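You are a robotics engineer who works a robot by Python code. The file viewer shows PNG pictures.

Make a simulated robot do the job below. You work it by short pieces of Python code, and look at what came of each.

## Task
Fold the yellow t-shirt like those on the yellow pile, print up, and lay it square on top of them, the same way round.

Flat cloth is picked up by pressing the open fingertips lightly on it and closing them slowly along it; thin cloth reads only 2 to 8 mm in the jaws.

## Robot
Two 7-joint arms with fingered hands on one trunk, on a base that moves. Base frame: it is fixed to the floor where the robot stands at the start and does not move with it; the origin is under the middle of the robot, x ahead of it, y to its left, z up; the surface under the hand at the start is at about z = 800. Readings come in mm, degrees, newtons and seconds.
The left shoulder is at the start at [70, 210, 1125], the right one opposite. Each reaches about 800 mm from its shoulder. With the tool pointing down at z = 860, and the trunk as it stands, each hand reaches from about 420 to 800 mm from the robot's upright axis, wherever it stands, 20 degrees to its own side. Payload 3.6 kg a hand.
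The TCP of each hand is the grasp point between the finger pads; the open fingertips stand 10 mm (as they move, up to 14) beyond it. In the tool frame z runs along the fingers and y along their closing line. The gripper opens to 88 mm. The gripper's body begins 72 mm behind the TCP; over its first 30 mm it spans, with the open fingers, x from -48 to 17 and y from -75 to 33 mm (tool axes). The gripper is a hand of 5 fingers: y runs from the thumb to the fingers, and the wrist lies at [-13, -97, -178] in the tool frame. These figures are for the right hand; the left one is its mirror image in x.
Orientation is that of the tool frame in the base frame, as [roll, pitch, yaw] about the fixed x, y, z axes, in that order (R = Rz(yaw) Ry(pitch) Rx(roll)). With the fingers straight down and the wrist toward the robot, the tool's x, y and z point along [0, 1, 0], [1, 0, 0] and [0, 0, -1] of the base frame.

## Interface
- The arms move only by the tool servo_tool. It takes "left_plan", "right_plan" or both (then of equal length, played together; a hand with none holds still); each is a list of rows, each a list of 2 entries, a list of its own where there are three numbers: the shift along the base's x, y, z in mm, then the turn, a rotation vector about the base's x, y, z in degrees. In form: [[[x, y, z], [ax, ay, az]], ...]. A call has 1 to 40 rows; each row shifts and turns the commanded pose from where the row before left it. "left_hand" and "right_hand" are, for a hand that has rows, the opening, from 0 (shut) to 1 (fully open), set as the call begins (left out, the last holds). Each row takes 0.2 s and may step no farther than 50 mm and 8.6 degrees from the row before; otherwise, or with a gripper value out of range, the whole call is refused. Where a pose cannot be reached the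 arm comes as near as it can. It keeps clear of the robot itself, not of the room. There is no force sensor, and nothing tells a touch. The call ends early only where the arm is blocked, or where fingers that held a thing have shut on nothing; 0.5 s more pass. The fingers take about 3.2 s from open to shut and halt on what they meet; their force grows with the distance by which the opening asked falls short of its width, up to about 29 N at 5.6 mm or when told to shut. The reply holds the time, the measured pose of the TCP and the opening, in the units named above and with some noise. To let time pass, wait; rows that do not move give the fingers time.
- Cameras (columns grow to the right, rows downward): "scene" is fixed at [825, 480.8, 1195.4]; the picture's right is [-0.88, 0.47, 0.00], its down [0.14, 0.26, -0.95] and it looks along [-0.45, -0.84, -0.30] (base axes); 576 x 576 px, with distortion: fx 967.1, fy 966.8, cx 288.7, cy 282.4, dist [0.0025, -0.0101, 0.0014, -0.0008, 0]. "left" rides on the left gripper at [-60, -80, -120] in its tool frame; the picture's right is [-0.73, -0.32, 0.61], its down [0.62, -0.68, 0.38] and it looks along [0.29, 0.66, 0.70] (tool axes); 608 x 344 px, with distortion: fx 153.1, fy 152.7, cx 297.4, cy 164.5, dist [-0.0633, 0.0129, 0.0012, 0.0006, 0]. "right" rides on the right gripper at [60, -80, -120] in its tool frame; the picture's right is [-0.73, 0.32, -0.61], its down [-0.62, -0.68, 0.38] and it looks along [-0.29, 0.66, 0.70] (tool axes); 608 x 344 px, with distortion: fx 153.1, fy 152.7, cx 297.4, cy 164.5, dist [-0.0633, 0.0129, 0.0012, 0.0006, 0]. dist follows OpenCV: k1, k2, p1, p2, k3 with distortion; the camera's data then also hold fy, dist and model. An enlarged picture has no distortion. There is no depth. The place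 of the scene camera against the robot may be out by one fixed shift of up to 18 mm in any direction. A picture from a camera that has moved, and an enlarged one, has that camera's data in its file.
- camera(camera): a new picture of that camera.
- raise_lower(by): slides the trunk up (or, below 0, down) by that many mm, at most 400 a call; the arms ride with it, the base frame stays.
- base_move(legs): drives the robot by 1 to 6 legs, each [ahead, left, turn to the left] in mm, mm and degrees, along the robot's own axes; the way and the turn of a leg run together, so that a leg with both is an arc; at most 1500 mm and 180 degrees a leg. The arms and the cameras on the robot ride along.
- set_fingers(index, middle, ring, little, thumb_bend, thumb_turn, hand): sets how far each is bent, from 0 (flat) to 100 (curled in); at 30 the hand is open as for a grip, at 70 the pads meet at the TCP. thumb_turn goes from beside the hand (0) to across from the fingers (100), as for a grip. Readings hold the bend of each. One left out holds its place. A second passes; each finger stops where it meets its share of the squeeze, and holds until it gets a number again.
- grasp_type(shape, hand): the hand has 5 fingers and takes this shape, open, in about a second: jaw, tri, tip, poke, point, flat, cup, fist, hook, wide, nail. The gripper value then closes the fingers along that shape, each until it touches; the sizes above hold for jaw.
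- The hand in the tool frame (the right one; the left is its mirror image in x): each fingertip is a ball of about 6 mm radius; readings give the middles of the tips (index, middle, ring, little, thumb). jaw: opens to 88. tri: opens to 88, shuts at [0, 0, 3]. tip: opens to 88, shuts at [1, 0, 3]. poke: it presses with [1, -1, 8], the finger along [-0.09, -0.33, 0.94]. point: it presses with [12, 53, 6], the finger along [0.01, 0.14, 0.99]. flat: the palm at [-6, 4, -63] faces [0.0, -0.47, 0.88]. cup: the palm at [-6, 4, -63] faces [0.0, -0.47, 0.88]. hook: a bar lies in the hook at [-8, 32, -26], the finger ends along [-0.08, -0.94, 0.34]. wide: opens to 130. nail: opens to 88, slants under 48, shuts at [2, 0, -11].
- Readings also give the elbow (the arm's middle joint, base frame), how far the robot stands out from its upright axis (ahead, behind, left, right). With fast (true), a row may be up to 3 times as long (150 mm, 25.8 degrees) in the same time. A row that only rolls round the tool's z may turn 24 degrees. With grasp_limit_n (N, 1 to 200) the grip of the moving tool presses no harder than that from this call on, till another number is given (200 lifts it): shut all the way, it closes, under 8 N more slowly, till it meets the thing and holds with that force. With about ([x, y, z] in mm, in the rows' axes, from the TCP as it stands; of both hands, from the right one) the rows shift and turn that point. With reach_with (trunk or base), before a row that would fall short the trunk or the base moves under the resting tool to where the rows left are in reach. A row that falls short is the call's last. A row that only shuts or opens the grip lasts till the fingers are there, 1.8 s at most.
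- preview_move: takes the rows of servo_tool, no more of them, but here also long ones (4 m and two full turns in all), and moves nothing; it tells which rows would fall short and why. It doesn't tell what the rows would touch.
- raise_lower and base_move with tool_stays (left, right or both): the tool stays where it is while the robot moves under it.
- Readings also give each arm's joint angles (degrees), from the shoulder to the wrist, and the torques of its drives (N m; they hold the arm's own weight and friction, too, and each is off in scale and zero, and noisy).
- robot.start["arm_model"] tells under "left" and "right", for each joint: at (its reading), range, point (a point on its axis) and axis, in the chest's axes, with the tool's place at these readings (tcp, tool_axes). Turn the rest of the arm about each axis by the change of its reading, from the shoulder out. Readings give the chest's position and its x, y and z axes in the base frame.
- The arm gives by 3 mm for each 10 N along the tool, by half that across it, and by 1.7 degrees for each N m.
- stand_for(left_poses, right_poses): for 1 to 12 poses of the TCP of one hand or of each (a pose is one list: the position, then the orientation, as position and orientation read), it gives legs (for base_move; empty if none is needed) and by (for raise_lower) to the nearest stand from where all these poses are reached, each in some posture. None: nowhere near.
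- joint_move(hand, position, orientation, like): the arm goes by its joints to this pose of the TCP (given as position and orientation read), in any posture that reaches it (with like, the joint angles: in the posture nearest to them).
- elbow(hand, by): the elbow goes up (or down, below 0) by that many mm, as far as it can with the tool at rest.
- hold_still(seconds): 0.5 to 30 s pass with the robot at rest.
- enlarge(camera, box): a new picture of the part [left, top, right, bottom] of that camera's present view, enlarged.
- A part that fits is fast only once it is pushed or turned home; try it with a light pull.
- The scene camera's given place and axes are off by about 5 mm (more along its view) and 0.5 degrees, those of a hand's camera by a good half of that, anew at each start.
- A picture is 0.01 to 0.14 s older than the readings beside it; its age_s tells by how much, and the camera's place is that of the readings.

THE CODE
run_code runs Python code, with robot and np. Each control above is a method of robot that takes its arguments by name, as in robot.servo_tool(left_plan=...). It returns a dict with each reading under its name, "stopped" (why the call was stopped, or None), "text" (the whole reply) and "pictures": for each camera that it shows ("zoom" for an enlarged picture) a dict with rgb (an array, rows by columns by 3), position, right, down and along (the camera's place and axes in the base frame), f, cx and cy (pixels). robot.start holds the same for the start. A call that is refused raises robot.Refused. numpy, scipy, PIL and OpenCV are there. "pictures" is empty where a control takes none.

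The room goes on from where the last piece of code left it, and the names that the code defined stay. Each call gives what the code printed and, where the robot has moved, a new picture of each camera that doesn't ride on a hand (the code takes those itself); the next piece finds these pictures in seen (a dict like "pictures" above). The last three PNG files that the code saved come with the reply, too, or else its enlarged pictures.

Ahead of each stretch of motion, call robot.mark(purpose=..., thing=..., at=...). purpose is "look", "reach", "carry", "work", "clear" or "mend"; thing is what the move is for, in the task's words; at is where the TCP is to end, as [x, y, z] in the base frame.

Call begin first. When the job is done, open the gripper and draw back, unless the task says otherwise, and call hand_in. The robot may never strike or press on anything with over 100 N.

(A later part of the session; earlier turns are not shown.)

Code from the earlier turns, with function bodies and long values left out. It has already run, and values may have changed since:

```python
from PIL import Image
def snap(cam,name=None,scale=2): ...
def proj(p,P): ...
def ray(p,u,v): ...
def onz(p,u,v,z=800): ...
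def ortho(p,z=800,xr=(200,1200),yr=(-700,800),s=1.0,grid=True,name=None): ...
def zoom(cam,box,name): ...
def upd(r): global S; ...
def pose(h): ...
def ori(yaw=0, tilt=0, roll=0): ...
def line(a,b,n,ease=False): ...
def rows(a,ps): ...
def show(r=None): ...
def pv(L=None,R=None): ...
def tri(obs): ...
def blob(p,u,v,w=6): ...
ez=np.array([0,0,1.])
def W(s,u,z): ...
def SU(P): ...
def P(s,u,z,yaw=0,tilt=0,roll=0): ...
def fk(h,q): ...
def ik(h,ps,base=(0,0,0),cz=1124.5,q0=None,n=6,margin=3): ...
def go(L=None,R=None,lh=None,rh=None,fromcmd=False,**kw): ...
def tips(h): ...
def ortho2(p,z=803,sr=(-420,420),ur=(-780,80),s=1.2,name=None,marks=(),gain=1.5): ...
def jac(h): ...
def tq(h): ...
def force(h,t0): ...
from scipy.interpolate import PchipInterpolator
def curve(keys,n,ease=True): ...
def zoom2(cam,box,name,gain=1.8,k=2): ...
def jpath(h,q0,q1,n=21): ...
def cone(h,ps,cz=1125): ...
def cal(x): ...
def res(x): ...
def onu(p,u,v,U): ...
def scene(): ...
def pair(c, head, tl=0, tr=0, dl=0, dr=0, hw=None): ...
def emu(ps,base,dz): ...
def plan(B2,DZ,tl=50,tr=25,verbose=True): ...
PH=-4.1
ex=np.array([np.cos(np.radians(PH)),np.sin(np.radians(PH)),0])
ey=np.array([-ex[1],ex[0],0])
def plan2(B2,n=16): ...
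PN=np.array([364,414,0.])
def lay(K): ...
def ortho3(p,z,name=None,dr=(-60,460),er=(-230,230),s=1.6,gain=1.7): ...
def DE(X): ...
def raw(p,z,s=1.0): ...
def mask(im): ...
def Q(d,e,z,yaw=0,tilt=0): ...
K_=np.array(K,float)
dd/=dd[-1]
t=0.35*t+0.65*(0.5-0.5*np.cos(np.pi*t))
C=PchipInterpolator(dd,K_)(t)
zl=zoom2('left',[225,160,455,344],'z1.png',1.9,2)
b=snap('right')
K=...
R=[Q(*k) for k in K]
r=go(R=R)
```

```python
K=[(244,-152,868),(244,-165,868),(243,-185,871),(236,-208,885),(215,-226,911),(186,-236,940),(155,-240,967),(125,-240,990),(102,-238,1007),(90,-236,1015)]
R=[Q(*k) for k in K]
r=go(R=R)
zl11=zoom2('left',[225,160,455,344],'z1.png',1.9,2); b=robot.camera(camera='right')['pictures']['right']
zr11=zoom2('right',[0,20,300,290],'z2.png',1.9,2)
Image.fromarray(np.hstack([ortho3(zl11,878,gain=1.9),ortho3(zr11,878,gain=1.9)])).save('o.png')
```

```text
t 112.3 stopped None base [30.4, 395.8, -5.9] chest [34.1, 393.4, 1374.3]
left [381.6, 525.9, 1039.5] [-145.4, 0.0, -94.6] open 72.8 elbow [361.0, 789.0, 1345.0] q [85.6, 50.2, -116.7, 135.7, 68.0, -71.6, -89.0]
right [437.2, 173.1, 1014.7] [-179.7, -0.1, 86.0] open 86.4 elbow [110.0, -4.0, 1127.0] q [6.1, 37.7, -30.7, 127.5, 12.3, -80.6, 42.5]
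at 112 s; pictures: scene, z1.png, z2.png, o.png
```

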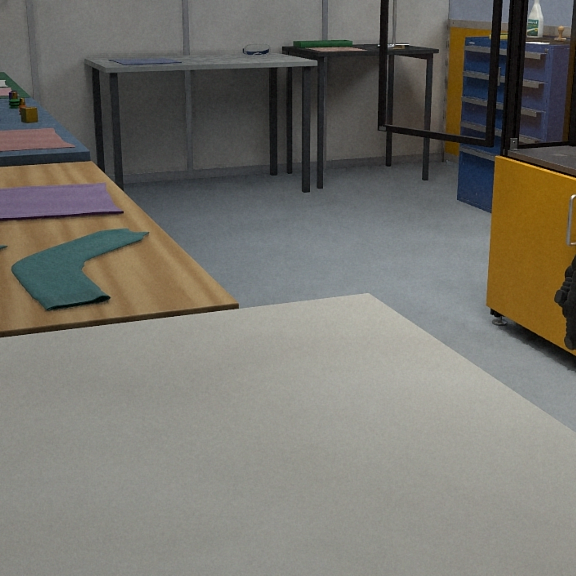

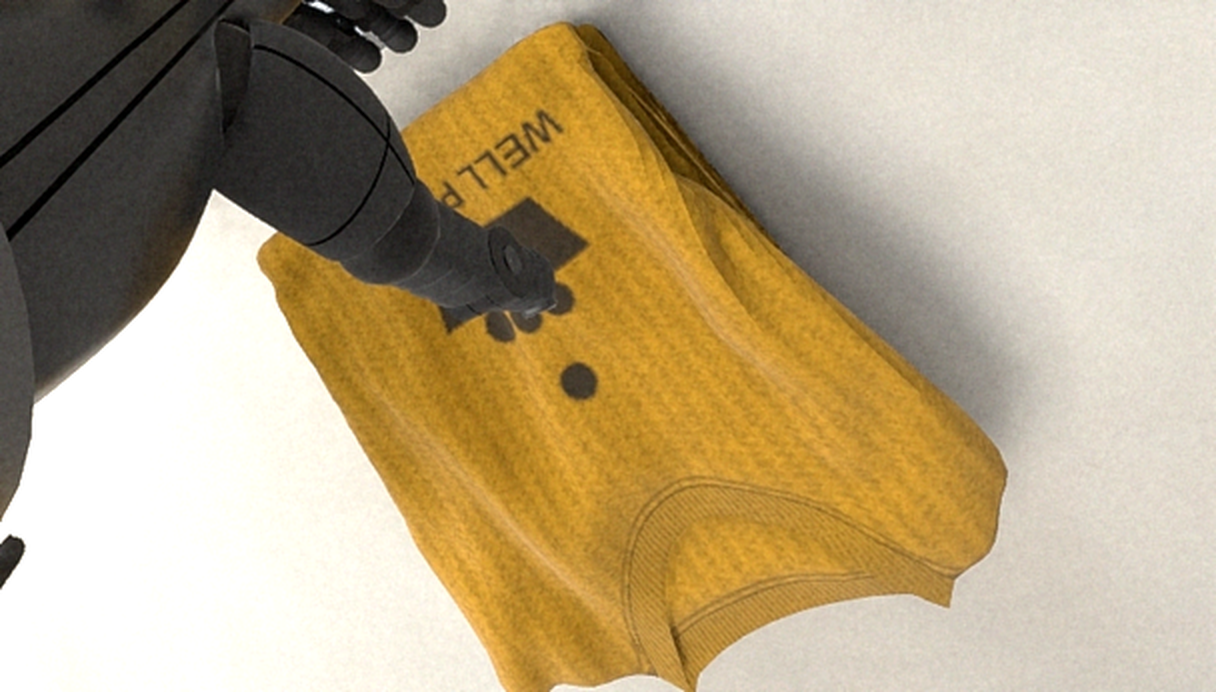

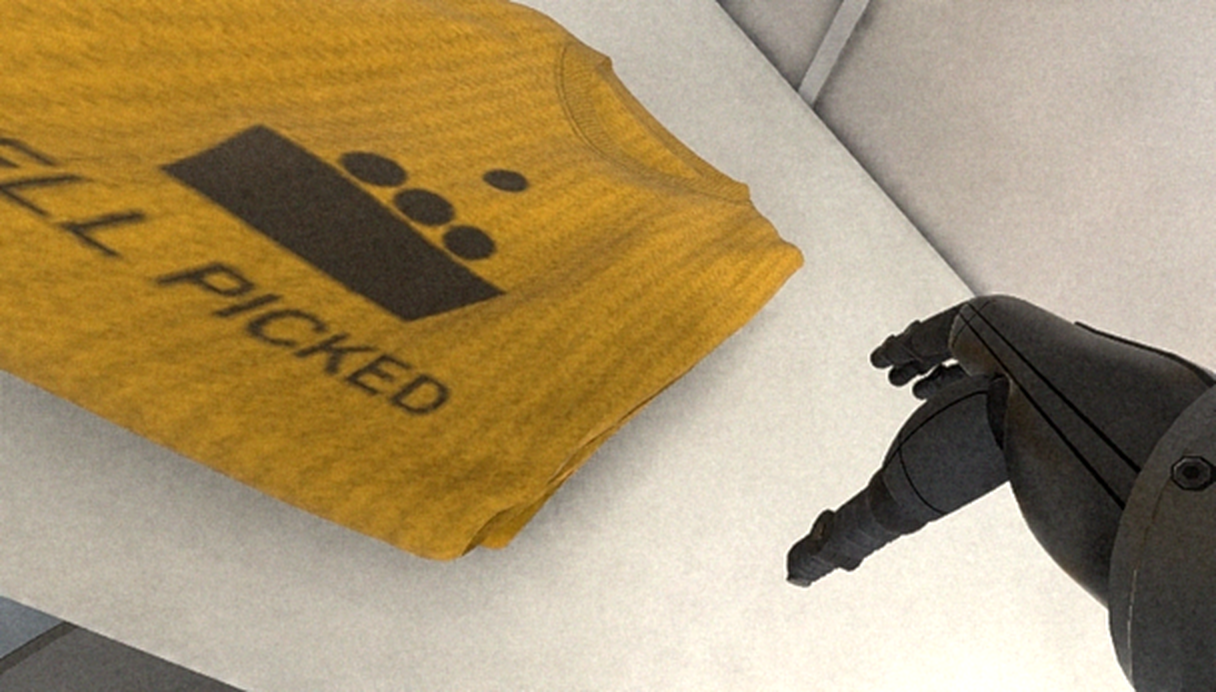

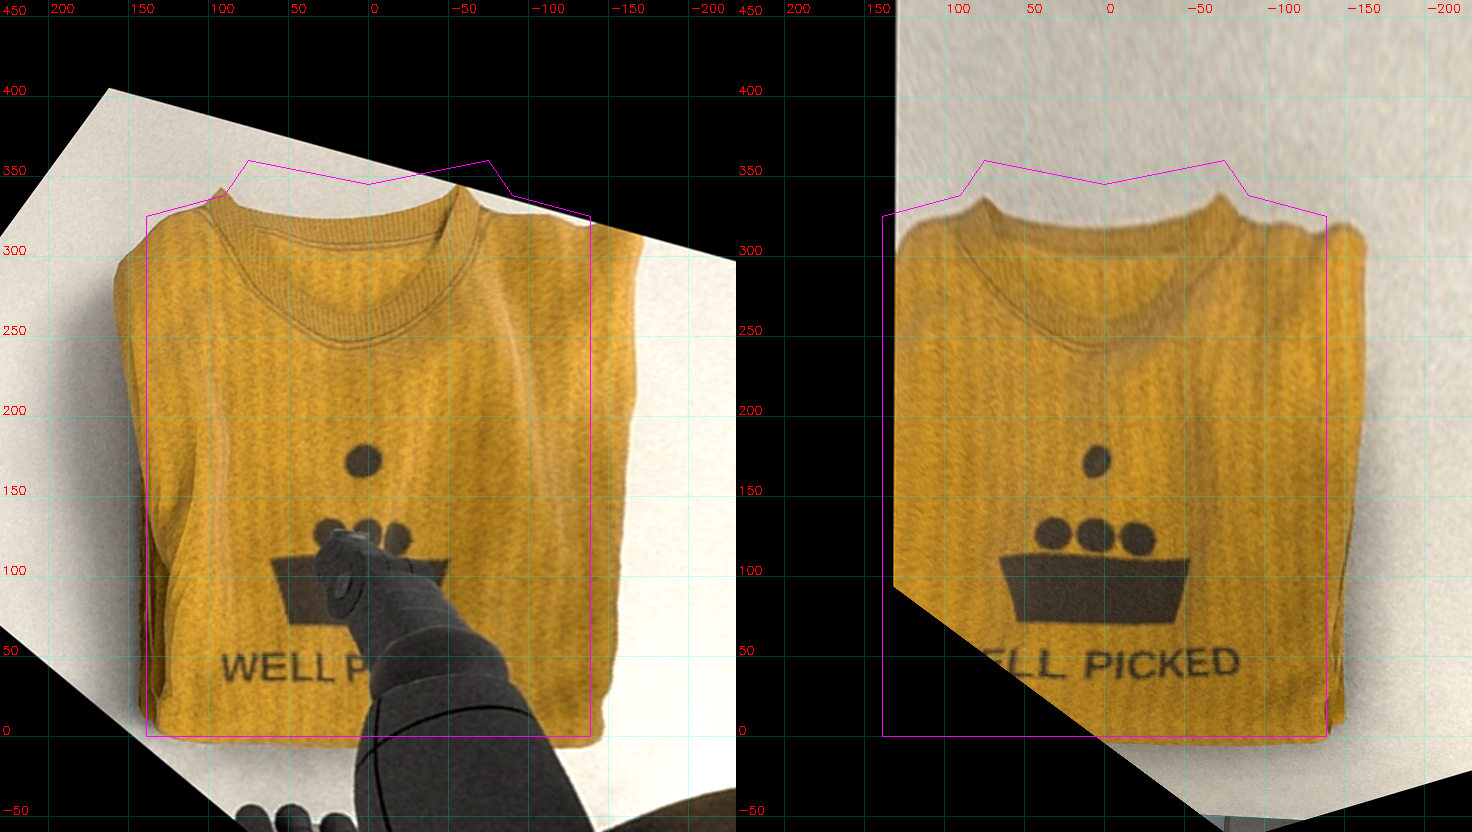

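Request:
hand_in()

```text
Handed in.
```

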